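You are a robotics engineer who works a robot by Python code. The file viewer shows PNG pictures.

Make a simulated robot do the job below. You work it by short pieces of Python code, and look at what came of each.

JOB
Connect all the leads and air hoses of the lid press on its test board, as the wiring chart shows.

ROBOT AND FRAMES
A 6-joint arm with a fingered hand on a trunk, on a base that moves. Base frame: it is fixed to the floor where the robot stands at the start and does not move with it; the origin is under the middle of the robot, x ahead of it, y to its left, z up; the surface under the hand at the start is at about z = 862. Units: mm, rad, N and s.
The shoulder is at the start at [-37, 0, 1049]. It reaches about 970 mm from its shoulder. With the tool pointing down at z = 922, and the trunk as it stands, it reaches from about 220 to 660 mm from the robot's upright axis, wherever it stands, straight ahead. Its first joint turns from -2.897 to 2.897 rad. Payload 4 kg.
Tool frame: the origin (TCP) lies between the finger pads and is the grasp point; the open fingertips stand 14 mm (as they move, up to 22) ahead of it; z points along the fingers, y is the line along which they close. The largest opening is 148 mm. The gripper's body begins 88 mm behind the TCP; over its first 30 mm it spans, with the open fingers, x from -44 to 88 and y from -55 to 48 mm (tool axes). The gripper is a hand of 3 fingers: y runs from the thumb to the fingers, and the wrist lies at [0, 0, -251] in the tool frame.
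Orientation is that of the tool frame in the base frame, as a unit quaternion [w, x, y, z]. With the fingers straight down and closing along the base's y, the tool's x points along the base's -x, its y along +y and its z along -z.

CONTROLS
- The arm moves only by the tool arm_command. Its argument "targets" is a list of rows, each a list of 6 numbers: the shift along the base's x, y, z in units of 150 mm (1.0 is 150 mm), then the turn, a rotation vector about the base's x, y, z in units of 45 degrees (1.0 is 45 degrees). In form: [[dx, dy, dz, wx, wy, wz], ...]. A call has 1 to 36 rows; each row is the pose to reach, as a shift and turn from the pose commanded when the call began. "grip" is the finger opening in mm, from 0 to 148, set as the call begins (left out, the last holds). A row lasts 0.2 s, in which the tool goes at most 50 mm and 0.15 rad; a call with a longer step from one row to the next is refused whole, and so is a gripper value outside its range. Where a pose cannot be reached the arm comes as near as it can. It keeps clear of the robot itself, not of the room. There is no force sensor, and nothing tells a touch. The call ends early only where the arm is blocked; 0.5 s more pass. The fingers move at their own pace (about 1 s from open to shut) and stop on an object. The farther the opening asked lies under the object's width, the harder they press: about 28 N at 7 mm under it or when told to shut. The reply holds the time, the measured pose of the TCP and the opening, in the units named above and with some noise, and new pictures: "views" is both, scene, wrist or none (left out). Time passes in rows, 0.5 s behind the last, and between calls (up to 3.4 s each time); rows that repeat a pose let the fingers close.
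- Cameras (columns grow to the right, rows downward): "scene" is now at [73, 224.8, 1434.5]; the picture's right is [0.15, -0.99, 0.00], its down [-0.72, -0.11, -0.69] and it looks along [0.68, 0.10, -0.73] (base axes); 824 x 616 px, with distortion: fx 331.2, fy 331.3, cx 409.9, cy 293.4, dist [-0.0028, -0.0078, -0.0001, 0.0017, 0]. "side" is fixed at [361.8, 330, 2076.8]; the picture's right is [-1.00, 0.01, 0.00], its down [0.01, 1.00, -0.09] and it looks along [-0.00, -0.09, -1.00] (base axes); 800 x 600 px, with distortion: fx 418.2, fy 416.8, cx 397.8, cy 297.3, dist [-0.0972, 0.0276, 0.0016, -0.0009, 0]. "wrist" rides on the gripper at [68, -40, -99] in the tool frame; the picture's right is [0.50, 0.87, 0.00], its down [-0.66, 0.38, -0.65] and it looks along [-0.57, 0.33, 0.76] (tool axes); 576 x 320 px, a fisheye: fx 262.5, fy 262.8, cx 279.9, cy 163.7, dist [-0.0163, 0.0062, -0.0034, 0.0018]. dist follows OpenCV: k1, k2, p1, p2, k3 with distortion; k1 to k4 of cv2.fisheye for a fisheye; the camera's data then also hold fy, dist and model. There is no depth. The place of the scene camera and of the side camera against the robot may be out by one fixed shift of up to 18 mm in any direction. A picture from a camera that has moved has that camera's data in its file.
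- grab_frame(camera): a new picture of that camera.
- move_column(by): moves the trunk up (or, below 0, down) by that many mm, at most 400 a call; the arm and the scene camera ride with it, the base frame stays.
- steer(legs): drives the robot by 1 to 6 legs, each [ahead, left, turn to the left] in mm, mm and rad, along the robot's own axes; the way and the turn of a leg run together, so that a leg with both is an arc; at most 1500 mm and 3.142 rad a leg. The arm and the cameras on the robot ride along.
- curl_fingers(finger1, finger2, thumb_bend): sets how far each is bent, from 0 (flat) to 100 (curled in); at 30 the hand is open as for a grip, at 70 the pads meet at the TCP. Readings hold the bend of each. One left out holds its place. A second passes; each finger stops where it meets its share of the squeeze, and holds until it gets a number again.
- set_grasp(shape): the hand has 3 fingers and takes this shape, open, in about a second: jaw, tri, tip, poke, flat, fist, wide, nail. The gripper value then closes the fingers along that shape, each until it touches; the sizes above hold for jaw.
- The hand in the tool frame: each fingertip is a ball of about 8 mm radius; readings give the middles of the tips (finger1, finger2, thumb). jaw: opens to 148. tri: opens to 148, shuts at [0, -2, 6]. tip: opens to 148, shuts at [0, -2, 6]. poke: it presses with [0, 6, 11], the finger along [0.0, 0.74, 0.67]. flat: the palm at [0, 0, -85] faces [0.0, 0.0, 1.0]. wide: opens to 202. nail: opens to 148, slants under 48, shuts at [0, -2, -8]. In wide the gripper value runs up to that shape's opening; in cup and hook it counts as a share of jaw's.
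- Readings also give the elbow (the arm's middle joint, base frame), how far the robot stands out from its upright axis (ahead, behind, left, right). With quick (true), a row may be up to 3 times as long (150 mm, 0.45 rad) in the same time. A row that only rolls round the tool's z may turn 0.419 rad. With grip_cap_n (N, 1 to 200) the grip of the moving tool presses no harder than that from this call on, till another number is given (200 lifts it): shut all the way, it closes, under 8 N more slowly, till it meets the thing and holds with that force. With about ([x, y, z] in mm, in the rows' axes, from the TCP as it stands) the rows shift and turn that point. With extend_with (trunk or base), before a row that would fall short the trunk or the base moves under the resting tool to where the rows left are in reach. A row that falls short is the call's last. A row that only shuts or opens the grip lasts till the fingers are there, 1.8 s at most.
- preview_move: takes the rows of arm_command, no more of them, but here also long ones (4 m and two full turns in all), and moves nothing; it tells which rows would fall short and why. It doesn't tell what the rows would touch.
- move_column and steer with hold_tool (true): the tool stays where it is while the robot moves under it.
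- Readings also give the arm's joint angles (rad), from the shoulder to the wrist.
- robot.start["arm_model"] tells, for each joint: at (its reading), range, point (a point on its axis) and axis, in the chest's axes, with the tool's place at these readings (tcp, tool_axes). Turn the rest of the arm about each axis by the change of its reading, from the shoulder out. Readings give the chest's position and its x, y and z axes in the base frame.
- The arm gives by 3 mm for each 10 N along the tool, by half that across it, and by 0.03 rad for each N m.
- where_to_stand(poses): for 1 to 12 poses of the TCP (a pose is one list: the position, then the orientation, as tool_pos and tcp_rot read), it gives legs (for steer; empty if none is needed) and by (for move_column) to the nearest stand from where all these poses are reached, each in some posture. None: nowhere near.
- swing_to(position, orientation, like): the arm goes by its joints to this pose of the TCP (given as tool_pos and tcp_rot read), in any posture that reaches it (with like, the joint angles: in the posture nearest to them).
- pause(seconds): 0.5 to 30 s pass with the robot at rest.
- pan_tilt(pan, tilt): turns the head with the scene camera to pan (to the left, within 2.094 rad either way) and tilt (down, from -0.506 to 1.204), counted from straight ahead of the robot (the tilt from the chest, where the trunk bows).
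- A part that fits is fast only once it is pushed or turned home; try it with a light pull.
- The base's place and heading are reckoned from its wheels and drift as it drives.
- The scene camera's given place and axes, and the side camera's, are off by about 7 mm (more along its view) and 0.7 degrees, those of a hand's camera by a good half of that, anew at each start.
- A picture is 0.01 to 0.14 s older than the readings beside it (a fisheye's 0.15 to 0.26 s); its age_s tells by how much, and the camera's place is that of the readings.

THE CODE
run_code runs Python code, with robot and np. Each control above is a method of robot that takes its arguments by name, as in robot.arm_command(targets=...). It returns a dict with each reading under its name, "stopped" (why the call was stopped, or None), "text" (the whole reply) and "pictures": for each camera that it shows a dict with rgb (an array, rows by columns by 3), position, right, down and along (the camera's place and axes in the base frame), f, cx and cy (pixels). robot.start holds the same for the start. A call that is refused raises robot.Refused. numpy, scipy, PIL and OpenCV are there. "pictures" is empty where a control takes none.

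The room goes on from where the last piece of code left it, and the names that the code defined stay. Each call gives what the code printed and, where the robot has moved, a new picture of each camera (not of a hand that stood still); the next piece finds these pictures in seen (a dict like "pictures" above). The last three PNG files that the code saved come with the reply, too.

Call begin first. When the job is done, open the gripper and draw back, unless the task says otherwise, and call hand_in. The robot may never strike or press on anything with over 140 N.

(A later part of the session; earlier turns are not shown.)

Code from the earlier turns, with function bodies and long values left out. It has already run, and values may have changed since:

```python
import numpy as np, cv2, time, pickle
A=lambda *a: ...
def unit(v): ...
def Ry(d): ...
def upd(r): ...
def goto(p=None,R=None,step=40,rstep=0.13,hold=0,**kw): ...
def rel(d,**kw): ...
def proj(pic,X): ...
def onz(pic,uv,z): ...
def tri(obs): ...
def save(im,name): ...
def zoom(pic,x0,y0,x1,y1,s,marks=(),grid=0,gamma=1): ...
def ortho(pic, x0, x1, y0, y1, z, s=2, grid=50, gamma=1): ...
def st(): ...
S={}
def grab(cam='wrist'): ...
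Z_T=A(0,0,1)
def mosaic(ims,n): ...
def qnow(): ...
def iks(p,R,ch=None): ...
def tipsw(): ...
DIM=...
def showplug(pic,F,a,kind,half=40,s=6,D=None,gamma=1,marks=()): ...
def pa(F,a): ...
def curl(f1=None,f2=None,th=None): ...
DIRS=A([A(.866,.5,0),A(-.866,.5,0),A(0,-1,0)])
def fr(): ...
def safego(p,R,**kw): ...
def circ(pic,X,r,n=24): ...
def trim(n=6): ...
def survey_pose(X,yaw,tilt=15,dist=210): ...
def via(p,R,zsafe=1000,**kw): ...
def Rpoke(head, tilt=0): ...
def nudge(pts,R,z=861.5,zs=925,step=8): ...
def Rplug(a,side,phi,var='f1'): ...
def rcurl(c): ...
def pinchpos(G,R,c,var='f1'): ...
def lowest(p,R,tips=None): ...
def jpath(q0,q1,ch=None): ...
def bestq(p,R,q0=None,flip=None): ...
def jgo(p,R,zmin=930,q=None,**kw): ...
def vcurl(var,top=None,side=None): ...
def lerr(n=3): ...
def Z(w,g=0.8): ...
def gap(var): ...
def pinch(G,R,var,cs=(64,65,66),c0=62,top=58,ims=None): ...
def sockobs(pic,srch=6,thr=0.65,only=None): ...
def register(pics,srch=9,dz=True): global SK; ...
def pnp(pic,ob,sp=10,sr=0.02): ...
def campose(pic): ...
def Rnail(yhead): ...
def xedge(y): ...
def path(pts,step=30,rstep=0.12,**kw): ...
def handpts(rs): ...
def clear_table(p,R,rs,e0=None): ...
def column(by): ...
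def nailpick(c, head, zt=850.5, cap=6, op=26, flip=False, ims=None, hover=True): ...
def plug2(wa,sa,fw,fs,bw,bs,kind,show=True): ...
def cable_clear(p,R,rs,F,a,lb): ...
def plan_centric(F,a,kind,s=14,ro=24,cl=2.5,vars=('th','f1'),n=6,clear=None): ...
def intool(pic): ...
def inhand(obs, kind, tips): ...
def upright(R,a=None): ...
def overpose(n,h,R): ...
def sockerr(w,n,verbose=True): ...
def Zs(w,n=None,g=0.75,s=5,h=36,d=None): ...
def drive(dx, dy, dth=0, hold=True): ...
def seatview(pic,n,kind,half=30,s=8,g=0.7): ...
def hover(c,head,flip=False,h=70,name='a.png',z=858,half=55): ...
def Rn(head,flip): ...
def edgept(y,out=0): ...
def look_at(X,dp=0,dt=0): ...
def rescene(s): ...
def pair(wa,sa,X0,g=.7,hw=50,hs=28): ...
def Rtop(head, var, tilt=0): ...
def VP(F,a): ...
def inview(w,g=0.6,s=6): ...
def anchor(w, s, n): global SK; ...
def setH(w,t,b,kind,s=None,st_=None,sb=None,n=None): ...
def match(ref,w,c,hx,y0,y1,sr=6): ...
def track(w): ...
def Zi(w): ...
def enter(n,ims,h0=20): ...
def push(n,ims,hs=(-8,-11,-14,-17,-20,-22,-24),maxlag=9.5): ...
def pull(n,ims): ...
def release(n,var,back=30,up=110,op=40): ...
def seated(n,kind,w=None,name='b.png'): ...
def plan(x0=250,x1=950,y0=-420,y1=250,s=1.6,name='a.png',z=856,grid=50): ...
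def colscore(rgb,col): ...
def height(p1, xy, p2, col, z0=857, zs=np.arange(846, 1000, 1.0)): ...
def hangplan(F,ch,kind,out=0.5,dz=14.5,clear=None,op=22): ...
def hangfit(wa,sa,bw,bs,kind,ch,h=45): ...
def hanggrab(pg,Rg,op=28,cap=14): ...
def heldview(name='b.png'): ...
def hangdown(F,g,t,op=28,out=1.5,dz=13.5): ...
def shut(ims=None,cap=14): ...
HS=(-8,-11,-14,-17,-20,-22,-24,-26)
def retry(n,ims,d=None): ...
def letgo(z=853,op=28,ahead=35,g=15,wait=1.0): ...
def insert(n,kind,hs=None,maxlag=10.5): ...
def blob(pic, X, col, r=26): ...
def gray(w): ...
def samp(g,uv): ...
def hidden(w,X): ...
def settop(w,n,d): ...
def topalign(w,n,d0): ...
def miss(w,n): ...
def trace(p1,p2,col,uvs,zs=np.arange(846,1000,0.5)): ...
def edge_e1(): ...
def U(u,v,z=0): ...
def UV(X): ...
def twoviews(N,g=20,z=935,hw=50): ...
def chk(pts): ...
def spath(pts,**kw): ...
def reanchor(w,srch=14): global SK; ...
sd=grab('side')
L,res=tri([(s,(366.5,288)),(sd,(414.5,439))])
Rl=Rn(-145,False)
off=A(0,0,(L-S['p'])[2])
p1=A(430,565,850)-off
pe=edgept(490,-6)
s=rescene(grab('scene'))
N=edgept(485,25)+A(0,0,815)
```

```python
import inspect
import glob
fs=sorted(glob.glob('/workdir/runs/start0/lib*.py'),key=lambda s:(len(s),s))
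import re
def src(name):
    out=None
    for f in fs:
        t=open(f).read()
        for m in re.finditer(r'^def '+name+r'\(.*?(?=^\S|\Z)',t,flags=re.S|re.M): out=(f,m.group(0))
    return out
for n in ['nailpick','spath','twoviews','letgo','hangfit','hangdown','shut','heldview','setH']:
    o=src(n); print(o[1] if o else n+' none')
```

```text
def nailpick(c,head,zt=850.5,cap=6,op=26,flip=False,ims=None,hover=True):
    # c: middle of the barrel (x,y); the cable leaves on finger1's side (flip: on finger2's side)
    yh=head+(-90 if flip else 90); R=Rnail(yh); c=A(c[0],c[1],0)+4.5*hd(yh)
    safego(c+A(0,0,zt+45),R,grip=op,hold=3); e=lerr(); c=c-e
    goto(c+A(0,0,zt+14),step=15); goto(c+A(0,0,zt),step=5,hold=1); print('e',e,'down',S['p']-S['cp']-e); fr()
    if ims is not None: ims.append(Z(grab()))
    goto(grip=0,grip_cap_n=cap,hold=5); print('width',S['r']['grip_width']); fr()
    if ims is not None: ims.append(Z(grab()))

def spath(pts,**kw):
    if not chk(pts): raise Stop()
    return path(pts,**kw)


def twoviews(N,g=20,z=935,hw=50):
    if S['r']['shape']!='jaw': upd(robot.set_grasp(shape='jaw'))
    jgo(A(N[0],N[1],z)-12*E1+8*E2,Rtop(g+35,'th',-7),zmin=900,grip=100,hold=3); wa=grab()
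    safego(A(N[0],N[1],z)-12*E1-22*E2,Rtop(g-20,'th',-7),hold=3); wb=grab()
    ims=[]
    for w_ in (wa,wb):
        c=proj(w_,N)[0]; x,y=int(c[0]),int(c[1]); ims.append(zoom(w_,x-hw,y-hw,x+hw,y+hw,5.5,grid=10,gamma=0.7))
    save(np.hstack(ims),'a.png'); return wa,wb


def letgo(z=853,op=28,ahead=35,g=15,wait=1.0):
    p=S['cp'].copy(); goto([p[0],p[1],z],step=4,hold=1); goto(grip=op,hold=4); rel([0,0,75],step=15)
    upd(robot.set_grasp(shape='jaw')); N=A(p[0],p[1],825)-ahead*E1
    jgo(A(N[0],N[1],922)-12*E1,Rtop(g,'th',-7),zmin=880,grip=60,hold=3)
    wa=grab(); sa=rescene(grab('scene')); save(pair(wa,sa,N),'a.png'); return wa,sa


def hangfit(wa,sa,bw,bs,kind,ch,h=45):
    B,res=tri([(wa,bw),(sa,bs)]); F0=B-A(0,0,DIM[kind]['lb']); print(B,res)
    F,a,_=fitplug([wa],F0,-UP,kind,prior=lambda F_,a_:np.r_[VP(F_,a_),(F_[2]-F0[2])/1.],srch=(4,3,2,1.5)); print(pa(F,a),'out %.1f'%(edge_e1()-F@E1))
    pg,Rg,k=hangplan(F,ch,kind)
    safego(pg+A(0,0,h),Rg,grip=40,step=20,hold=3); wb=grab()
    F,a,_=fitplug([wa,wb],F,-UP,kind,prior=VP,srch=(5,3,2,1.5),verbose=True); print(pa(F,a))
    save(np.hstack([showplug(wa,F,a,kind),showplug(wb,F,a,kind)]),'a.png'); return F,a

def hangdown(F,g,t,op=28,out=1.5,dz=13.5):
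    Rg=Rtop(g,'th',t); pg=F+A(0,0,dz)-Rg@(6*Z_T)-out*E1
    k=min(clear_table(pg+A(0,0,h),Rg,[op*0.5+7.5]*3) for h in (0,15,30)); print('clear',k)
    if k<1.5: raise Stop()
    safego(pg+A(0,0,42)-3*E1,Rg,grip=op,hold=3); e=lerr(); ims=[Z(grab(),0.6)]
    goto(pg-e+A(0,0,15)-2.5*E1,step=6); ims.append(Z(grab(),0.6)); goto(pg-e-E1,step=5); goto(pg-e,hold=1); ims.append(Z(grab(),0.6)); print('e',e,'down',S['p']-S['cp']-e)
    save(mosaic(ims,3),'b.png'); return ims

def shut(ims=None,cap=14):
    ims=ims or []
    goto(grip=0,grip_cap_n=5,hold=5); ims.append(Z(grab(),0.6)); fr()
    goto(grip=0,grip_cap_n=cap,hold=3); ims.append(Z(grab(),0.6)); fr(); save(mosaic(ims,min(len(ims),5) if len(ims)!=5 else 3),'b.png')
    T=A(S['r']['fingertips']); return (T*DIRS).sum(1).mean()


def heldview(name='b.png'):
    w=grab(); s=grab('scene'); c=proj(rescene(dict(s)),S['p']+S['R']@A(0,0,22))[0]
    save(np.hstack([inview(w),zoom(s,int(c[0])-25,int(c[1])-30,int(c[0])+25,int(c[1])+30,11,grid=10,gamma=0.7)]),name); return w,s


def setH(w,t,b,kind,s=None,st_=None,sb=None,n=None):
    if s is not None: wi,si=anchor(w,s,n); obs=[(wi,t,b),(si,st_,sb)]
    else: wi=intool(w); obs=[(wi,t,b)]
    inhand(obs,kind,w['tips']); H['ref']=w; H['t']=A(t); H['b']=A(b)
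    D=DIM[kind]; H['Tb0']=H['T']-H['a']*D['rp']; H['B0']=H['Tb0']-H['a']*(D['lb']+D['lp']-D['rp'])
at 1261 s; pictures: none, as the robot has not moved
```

```python
for n in ['insert','enter','push','pull','retry','release','seated','reanchor','nudge']:
    o=src(n); print(o[1] if o else n+' none')
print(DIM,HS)
```

```text
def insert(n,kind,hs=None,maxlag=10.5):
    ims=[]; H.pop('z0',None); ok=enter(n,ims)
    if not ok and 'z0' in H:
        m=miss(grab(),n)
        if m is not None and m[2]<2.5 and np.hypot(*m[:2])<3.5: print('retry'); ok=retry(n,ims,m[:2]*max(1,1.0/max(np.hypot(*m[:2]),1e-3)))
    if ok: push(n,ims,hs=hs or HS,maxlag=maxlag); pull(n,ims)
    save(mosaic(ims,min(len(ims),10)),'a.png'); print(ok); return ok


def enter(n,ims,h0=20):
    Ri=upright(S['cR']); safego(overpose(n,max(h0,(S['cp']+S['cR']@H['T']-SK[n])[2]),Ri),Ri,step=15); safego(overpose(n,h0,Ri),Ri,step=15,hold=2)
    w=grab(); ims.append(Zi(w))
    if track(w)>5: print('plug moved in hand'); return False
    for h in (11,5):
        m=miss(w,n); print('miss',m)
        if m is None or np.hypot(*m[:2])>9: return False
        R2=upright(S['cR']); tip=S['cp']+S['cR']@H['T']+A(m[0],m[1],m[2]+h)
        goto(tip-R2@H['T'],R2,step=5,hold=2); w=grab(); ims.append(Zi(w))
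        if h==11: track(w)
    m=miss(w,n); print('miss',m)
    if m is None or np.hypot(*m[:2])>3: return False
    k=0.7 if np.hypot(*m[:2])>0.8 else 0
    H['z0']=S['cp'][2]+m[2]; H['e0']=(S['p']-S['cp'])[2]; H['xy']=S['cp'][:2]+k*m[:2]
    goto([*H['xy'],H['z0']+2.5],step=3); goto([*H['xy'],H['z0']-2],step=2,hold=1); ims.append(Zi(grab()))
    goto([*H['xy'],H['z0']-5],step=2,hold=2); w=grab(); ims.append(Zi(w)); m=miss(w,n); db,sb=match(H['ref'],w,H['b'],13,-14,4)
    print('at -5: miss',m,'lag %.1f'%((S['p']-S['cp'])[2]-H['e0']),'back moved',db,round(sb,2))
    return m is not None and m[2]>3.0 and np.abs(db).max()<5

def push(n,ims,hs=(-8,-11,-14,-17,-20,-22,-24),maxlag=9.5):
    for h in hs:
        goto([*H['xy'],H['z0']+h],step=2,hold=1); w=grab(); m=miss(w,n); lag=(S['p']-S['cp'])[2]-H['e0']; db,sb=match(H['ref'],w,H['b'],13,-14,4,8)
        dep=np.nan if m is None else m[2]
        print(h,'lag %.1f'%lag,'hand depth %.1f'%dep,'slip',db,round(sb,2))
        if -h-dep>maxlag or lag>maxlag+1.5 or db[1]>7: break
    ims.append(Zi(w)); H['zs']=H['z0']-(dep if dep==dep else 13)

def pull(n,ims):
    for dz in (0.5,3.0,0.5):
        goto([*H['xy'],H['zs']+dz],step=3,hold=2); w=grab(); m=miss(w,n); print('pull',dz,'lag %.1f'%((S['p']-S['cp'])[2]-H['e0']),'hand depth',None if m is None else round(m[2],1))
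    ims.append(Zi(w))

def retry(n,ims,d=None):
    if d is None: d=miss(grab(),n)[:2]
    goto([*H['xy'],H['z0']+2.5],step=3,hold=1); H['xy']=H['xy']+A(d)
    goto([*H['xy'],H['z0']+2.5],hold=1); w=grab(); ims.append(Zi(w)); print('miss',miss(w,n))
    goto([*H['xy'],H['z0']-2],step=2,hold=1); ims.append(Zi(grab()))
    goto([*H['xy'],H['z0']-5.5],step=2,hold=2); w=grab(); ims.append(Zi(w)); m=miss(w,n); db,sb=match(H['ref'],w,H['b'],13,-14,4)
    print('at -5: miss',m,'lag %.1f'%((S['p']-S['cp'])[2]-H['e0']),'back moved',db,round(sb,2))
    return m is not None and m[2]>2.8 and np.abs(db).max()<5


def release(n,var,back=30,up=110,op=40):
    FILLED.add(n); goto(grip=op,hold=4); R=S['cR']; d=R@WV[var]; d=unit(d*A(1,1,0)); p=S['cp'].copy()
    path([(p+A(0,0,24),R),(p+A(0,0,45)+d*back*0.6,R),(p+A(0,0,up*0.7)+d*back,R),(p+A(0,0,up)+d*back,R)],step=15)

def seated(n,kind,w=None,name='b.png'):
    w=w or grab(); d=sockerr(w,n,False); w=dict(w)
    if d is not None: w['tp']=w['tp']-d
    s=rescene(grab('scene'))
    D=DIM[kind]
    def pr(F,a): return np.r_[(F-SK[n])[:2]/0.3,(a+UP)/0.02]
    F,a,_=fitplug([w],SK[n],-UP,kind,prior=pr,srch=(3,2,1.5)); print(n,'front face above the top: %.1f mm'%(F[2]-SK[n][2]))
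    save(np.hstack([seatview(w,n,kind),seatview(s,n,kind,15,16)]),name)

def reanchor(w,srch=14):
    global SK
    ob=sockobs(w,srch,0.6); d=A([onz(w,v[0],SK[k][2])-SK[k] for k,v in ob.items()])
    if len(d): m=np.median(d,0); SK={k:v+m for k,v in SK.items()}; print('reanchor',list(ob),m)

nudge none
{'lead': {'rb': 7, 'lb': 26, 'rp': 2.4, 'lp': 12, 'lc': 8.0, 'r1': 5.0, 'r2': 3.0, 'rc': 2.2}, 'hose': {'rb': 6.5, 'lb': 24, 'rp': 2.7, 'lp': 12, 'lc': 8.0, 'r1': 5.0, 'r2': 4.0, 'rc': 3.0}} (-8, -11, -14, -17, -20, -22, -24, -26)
at 1261 s; pictures: none, as the robot has not moved
```

```python
print(S['r']['shape'],S['p'],qnow())
w=hover((214,541),19,True,h=70,z=853,half=70)
save(w['rgb'],'b.png')
```

```text
nail [224.1 565.4 923.5] [-0.08  0.34  1.71 -0.02  0.92  1.2 ]
at 1262 s; pictures: scene, wrist, side, a.png, b.png
```

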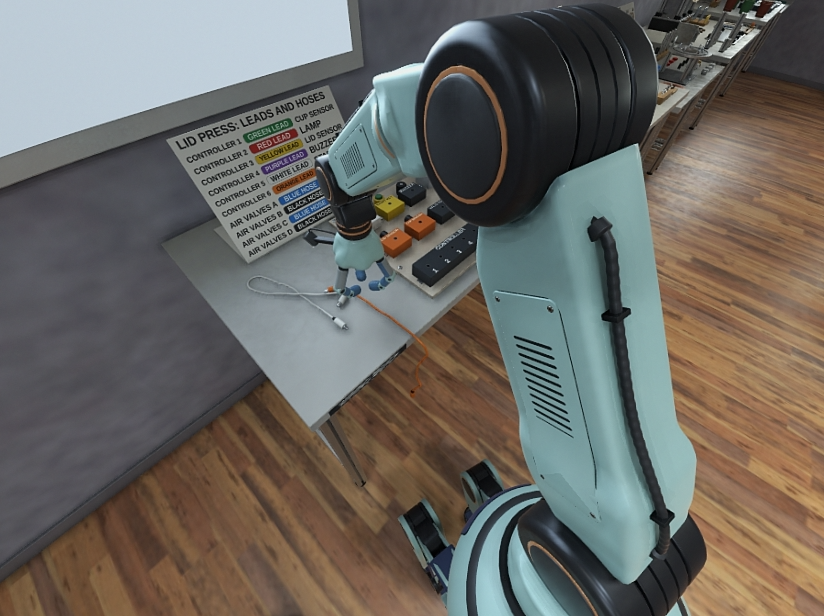

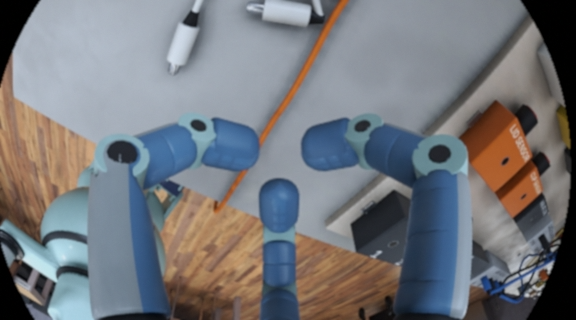

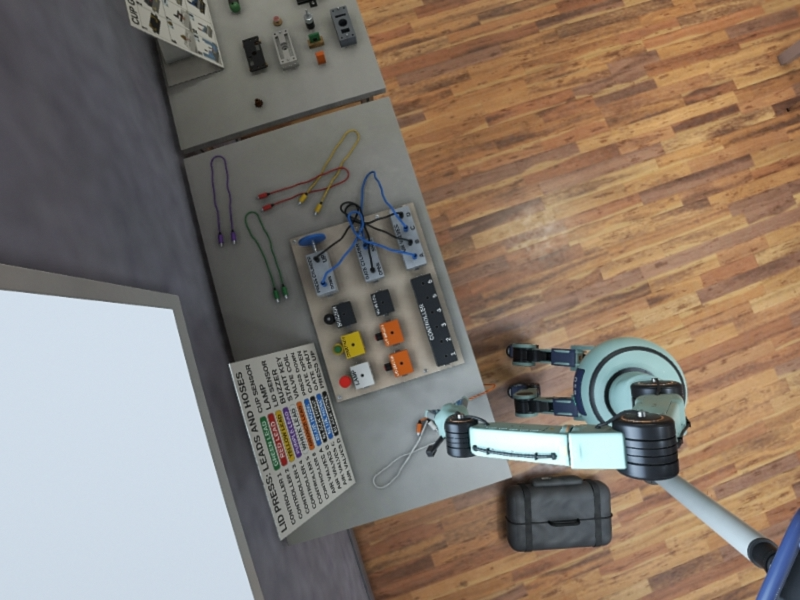

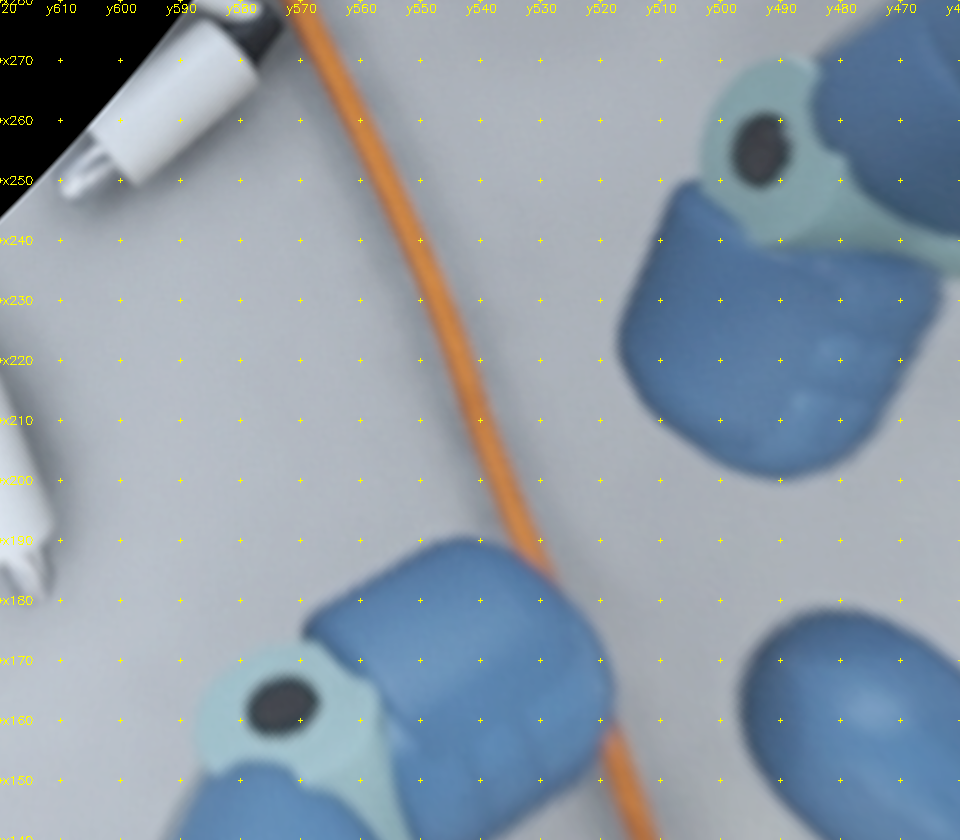

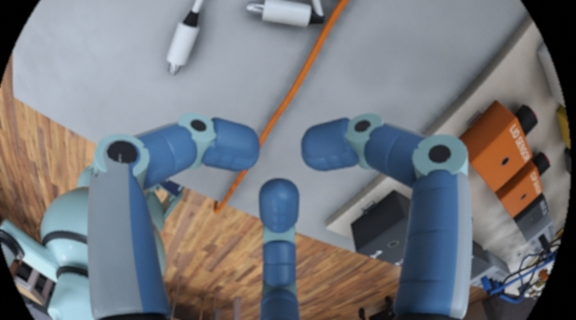

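```python
ims=[]
nailpick((214,541.5),19,zt=848,flip=True,op=20,cap=7,ims=ims)
for k in range(2): rel([0,0,8],step=8)
goto(hold=2); ims.append(Z(grab())); fr()
save(mosaic(ims,3),'a.png')
```

```text
e [ 1.2   3.42 -2.2 ] down [-0.47 -1.45  2.7 ]
r [18.79 18.32 17.8 ] z [-8.2 -7.8 -7.6] bend [70.0, 70.0, 58.0] world z [858.94 858.47 858.29]
width 0.8
r [8.5  9.86 9.5 ] z [-6.4 -6.7 -6.8] bend [74.0, 73.0, 63.0] world z [856.92 857.18 857.3 ]
r [8.74 9.12 8.6 ] z [-8.9 -6.9 -7.9] bend [74.0, 73.0, 64.0] world z [874.92 872.89 873.9 ]
at 1269 s; pictures: scene, wrist, side, a.png
```

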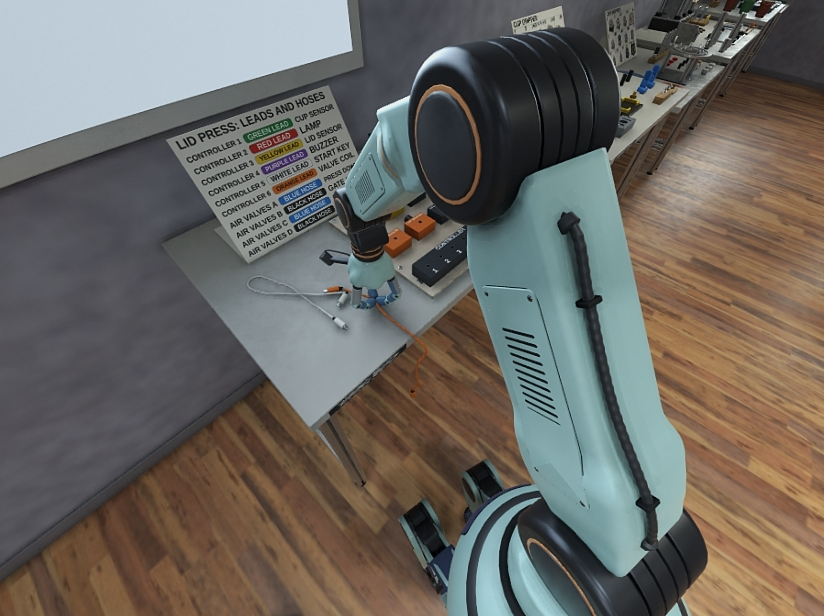

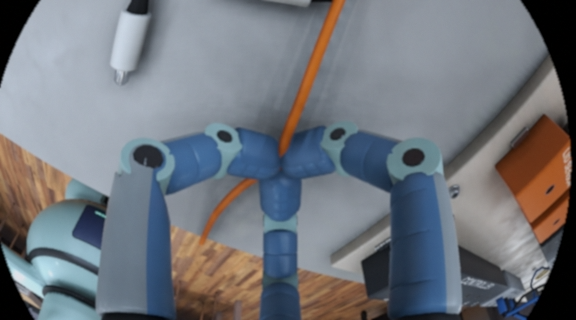

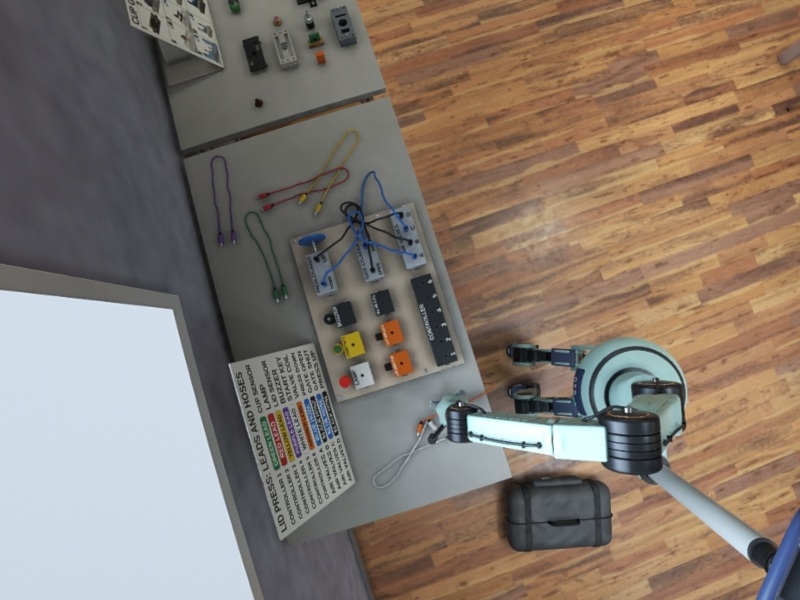

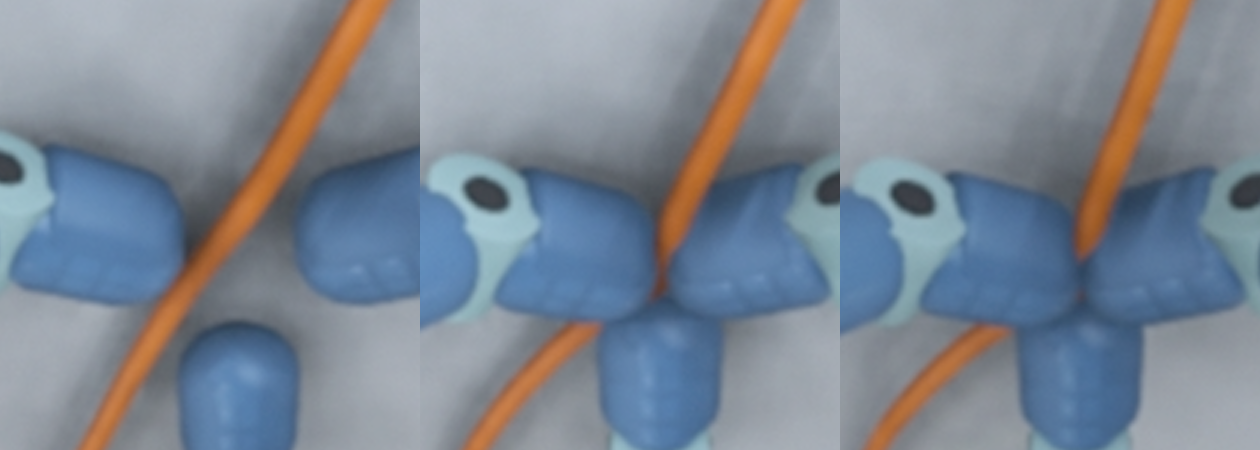

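```python
R=S['cR'].copy(); p=S['cp'].copy()
spath([(A(p[0]+25,p[1]+5,920),R),(A(p[0]+60,p[1]+15,1000),R)],step=14)
goto(hold=3); fr()
drive(120,-50)
s=rescene(grab('scene')); w=grab()
c=proj(s,A(200,540,850))[0]
save(zoom(s,int(c[0])-130,int(c[1])-130,int(c[0])+130,int(c[1])+130,3.5,grid=50),'a.png')
```

```text
r [8.74 9.12 8.6 ] z [-8.9 -6.9 -7.9] bend [74.0, 73.0, 64.0] world z [1008.42 1006.39 1007.4 ]
[-137.3, 474.4, 0.006] [274.3, 549.6, 999.2] [-0.185, 0.098, 0.0, 1.843, -0.038, 1.023, 1.45]
scene pnp 11 [-4.42 -3.38  3.3   0.4   2.55  3.39] 0.08
at 1277 s; pictures: scene, wrist, side, a.png
```

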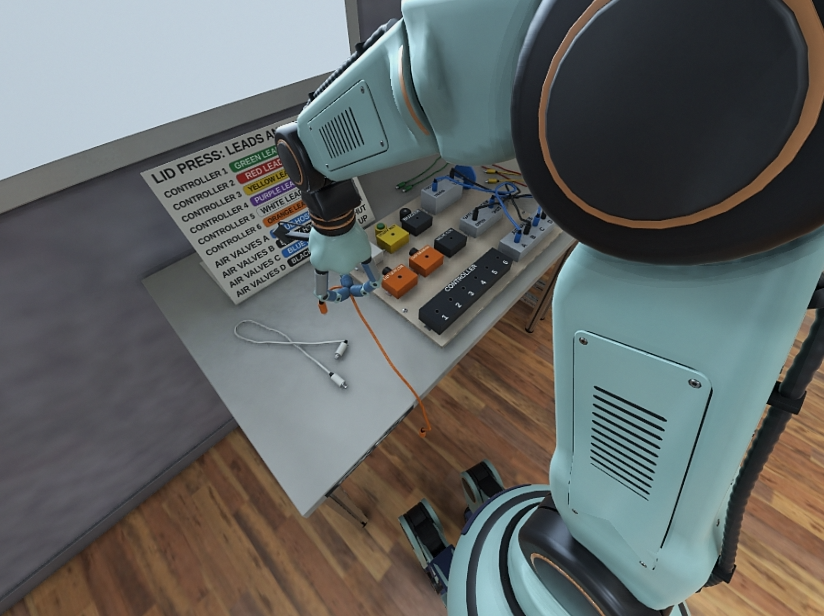

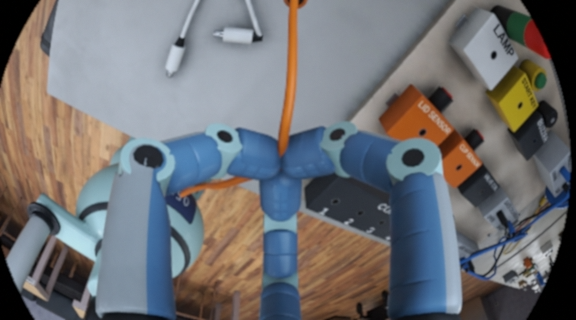

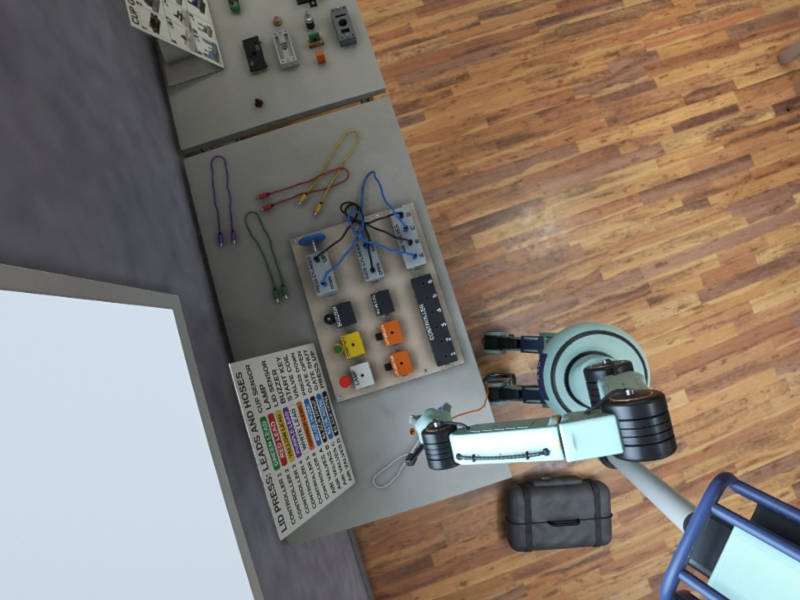

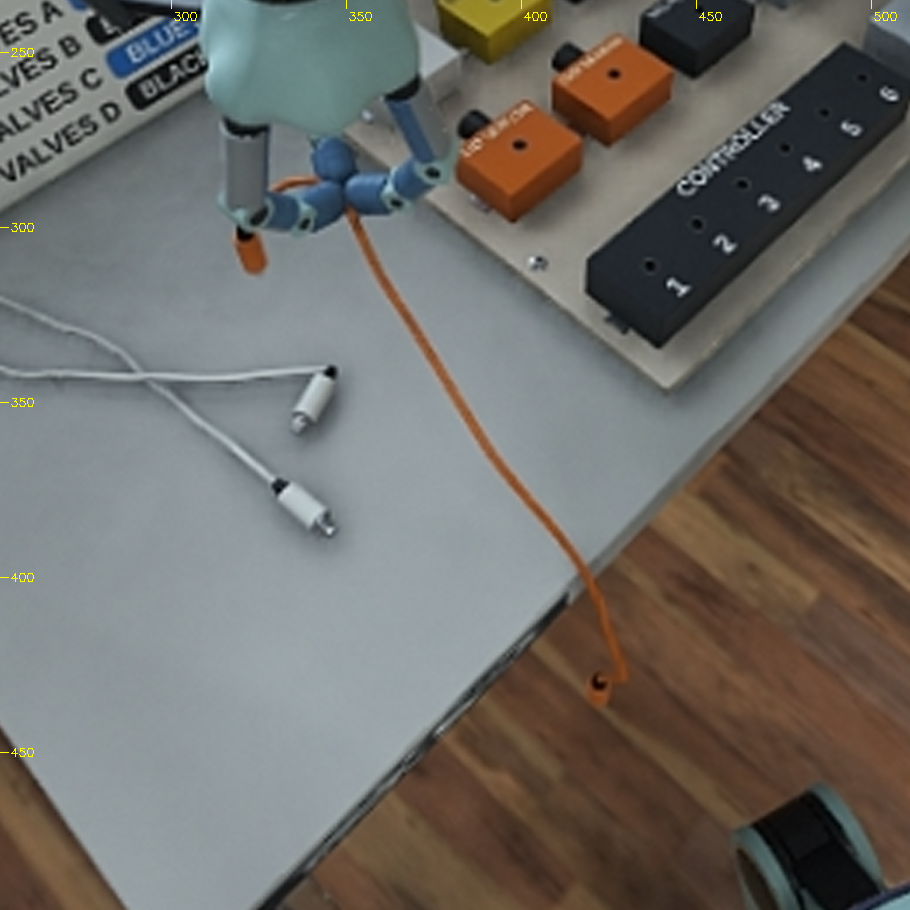

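```python
save(ortho(s,50,600,430,900,852,1.8,50,gamma=0.8),'a.png')
```

```text
at 1277 s; pictures: a.png
```

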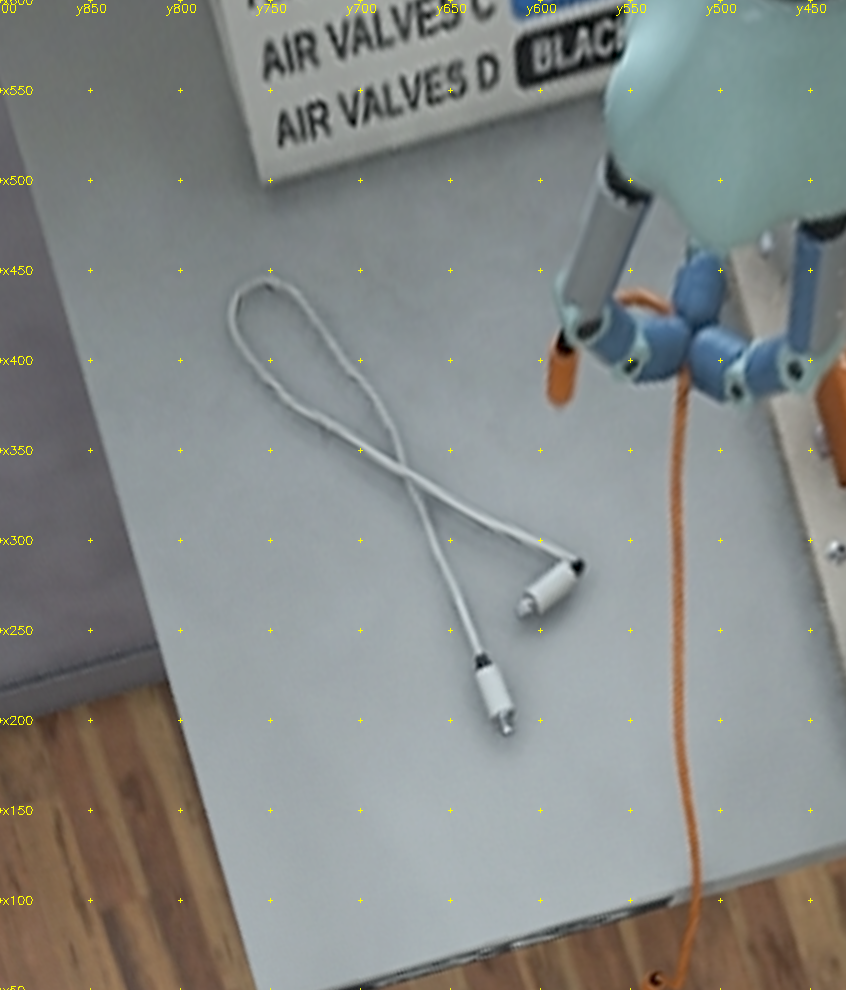

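```python
R=S['cR'].copy()
spath([(A(360,585,965),R),(A(415,606,945),R)],step=12); goto(hold=3)
s=rescene(grab('scene')); w=grab()
c=proj(s,A(250,560,850))[0]
save(zoom(s,int(c[0])-130,int(c[1])-130,int(c[0])+130,int(c[1])+130,3.5,grid=50),'a.png')
```

```text
at 1282 s; pictures: scene, wrist, side, a.png
```

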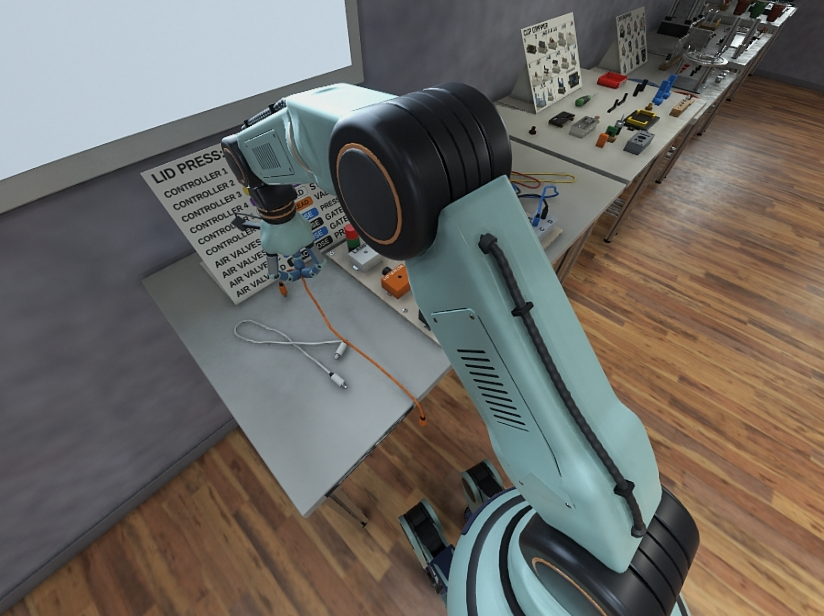

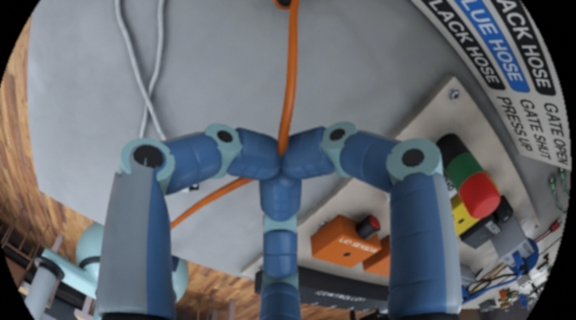

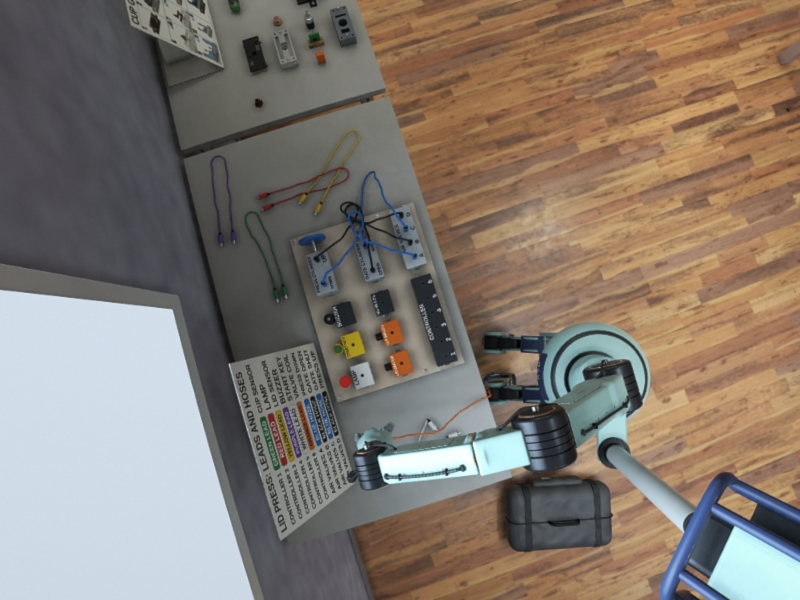

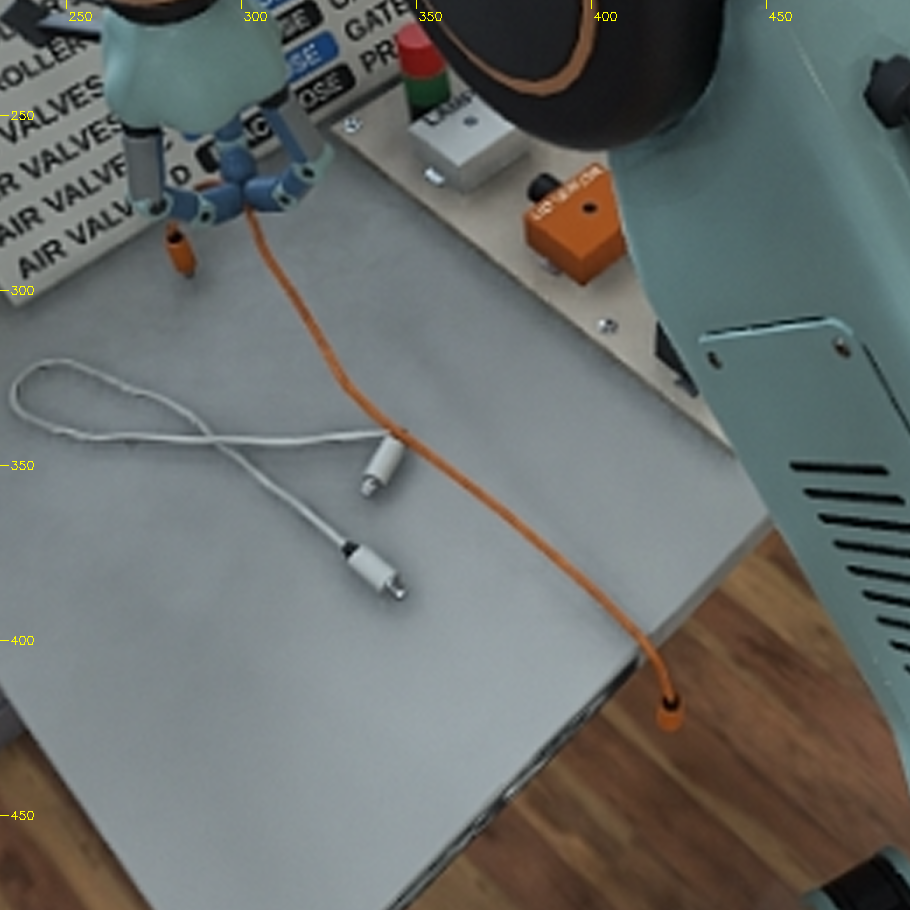

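```python
spath([(A(425,610,900),R),(A(432,612,862),R)],step=8); goto(hold=3)
s=rescene(grab('scene')); w=grab(); sd=grab('side')
c=proj(s,A(100,512,830))[0]; c2=proj(sd,A(100,512,830))[0]
save(np.hstack([zoom(s,int(c[0])-40,int(c[1])-40,int(c[0])+40,int(c[1])+40,7,grid=10),zoom(sd,int(c2[0])-20,int(c2[1])-20,int(c2[0])+20,int(c2[1])+20,14,grid=10,gamma=0.7)]),'a.png')
```

```text
at 1286 s; pictures: scene, wrist, side, a.png
```

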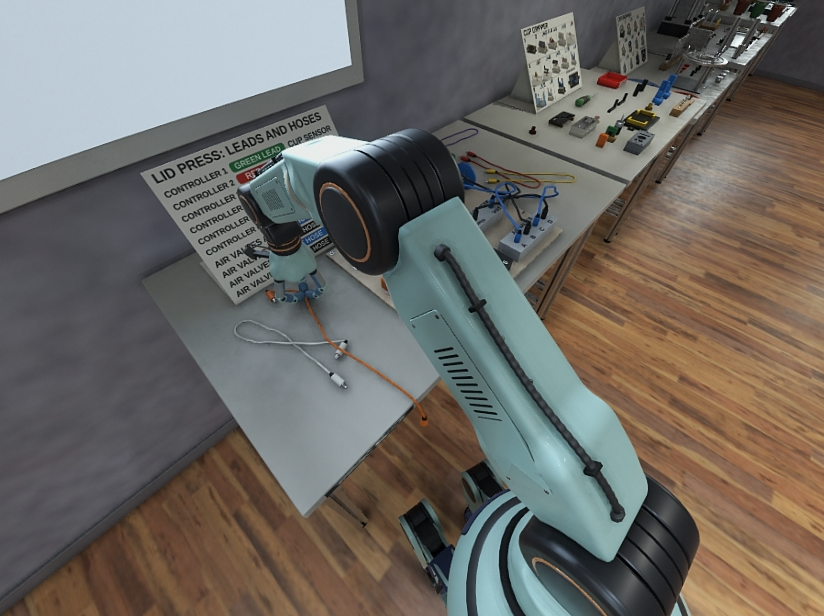

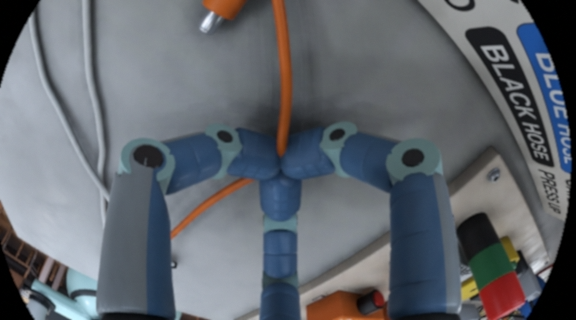

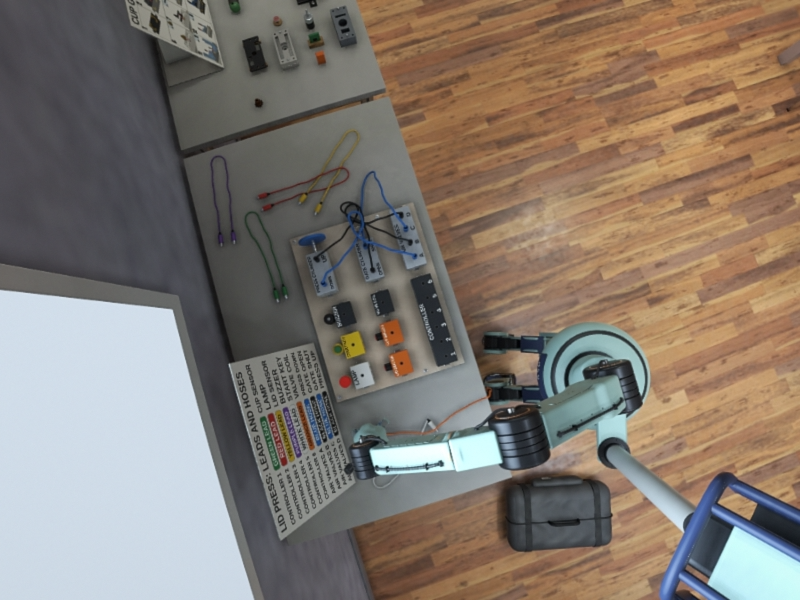

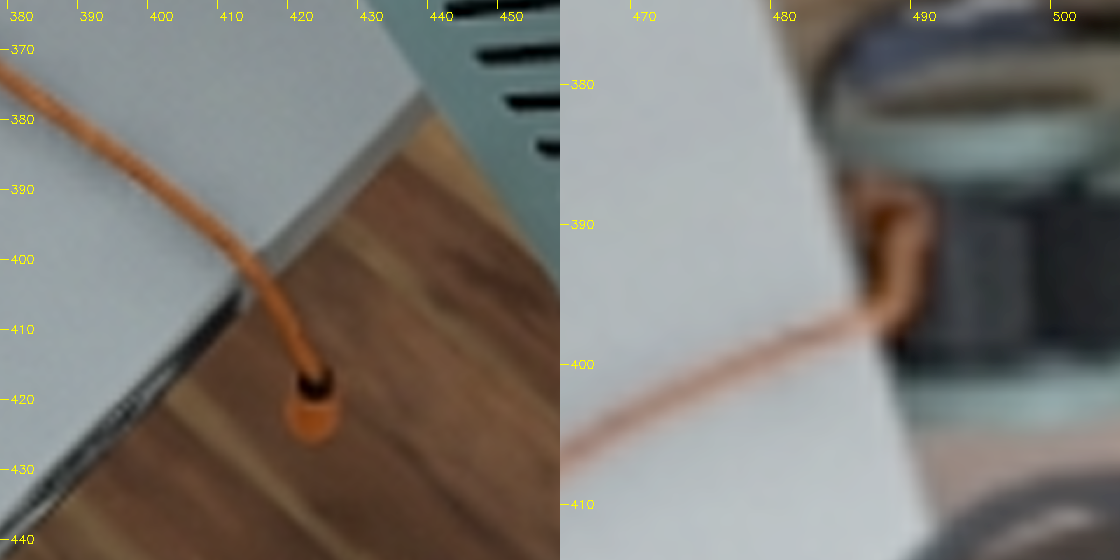

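```python
B,res=tri([(s,(423.8,419.3)),(sd,(488.5,389.5))]); print(B,res,UV(B))
for z in (820,790,760,730): X=onz(s,(423.8,419.3),z); print(z,X,UV(X),proj(sd,X))
print(onz(s,(415.5,401.5),852),onz(sd,(487,397),852))
print(proj(s,A(100,512,820))-proj(s,A(100,526,820)))
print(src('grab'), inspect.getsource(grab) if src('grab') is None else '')
```

```text
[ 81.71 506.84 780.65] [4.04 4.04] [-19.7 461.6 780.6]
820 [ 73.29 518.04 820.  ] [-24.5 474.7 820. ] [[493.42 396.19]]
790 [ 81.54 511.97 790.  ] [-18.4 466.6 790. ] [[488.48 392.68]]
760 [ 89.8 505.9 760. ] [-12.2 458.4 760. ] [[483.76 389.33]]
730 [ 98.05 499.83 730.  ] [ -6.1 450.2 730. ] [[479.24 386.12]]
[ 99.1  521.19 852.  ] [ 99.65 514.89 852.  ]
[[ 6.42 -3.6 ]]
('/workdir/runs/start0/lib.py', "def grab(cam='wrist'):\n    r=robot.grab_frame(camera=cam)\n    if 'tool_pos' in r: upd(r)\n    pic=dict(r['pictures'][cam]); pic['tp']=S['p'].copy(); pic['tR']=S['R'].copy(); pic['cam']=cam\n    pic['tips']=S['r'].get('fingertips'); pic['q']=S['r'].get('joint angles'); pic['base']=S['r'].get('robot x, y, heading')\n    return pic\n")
at 1286 s; pictures: none, as the robot has not moved
```

```python
T1,r1=tri([(s,(140.5,171.5)),(sd,(280,541))]); T2,r2=tri([(s,(326,105.5)),(sd,(228,362))]); B1=onz(sd,(355.5,483),850); B2=onz(sd,(312,344),850)
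print(T1,r1,T2,r2,B1,B2,onz(s,(236,304),850))
nE=unit(np.cross(B2-B1,T1-B1)); nE*=np.sign(-nE[0]); print(nE)
EASEL=(B1,nE)
def easel_clear(p,R):
    pts=[(A(72,-42,-100),25),(A(0,0,-105),48),(A(0,0,-251),60)]+[(d*58-40*Z_T,11) for d in DIRS]
    return min((p+R@t-EASEL[0])@EASEL[1]-r for t,r in pts)
print(easel_clear(S['cp'],S['cR']),easel_clear(A(450,612,852),S['cR']))
```

```text
[ 631.37  800.55 1115.67] [0.95 0.95] [ 757.56  393.09 1107.89] [3.01 3.01] [483.39 761.59 850.  ] [610.38 357.61 850.  ] [491.8  760.66 850.  ]
[-0.83 -0.26  0.5 ]
50.992128330377454 31.1211567633423
at 1286 s; pictures: none, as the robot has not moved
```

```python
spath([(A(450,613,860),R)],step=6); goto([450,613,853],step=4,hold=1); goto(grip=26,hold=4)
spath([(A(448,613,875),R),(A(430,608,925),R)],step=12); goto(hold=3)
s=rescene(grab('scene')); w=grab(); sd=grab('side')
c=proj(s,A(100,512,830))[0]; c2=proj(sd,A(100,512,830))[0]
save(np.hstack([zoom(s,int(c[0])-40,int(c[1])-40,int(c[0])+40,int(c[1])+40,7,grid=10),zoom(sd,int(c2[0])-20,int(c2[1])-20,int(c2[0])+20,int(c2[1])+20,14,grid=10,gamma=0.7)]),'a.png')
```

```text
at 1294 s; pictures: scene, wrist, side, a.png
```

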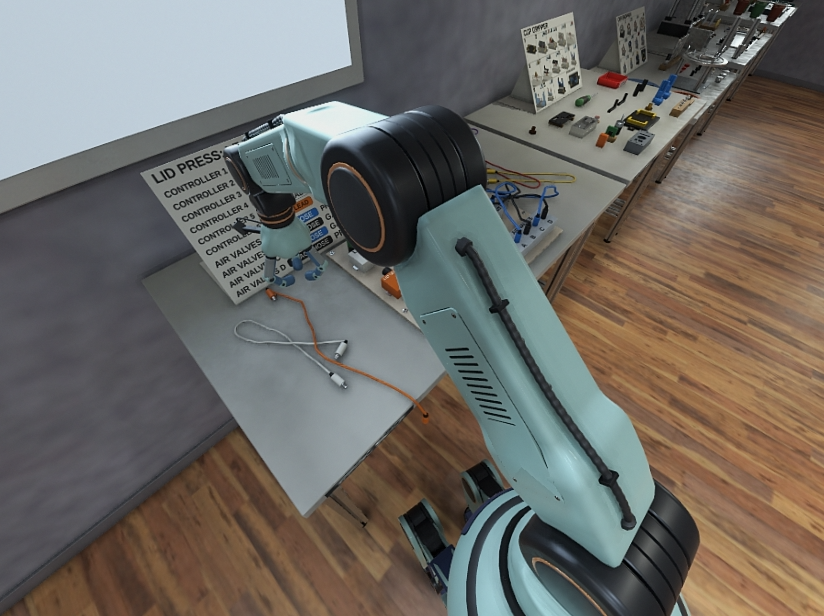

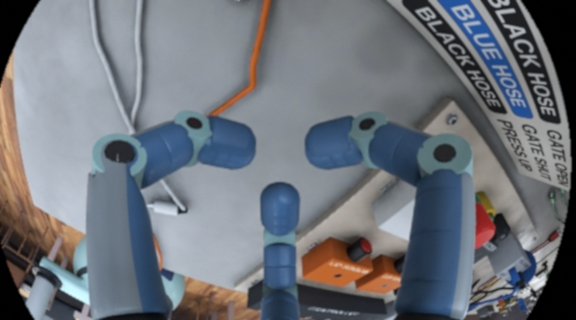

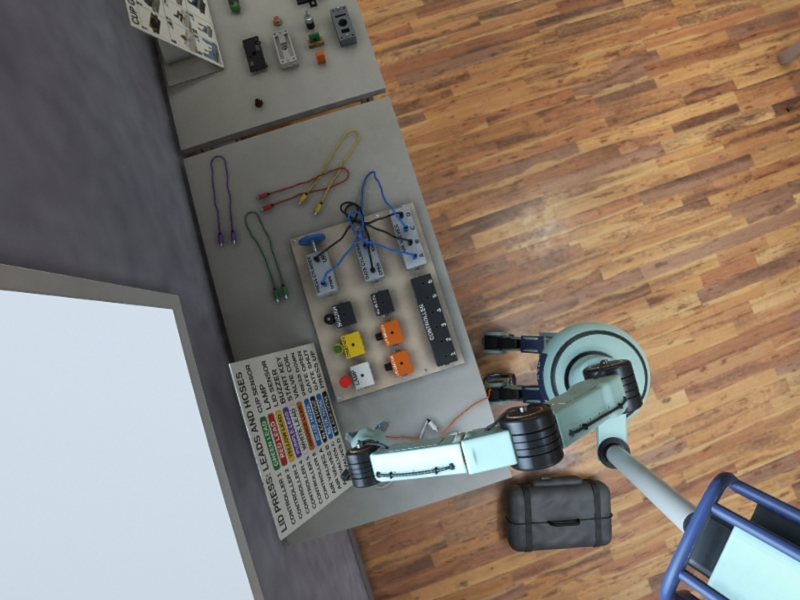

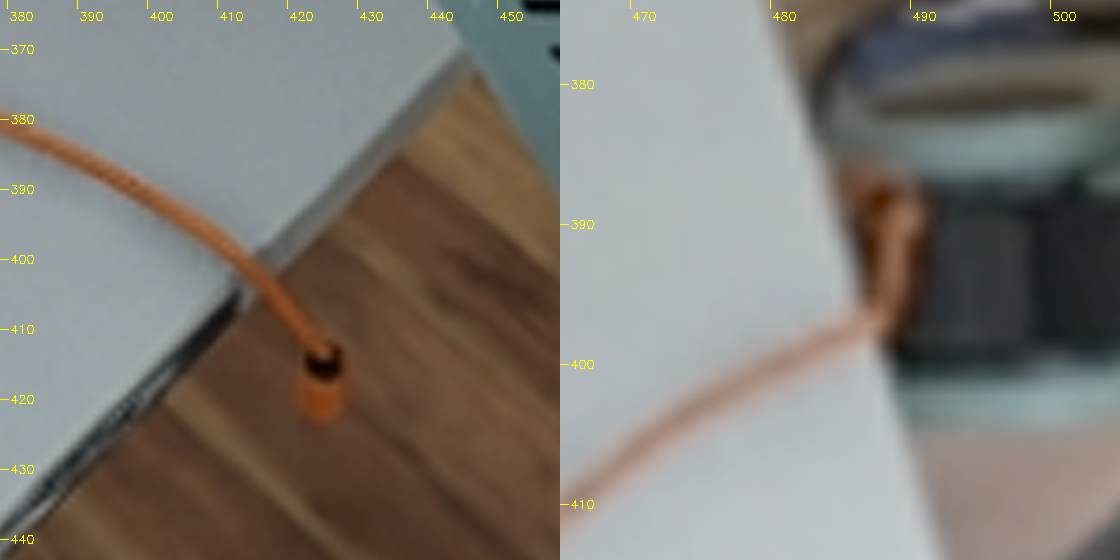

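```python
spath([(A(380,590,990),R),(A(220,540,1000),R)],step=30)
drive(-118,45)
upd(robot.set_grasp(shape='jaw'))
N=A(84,503,785)
wa,wb=twoviews(N,g=18,z=905,hw=45)
```

```text
[-251.4, 519.5, 0.003] [219.9, 536.3, 999.8] [-0.038, 0.232, 0.0, 1.634, -0.007, 1.093, 1.29]
at 1307 s; pictures: scene, wrist, side, a.png
```

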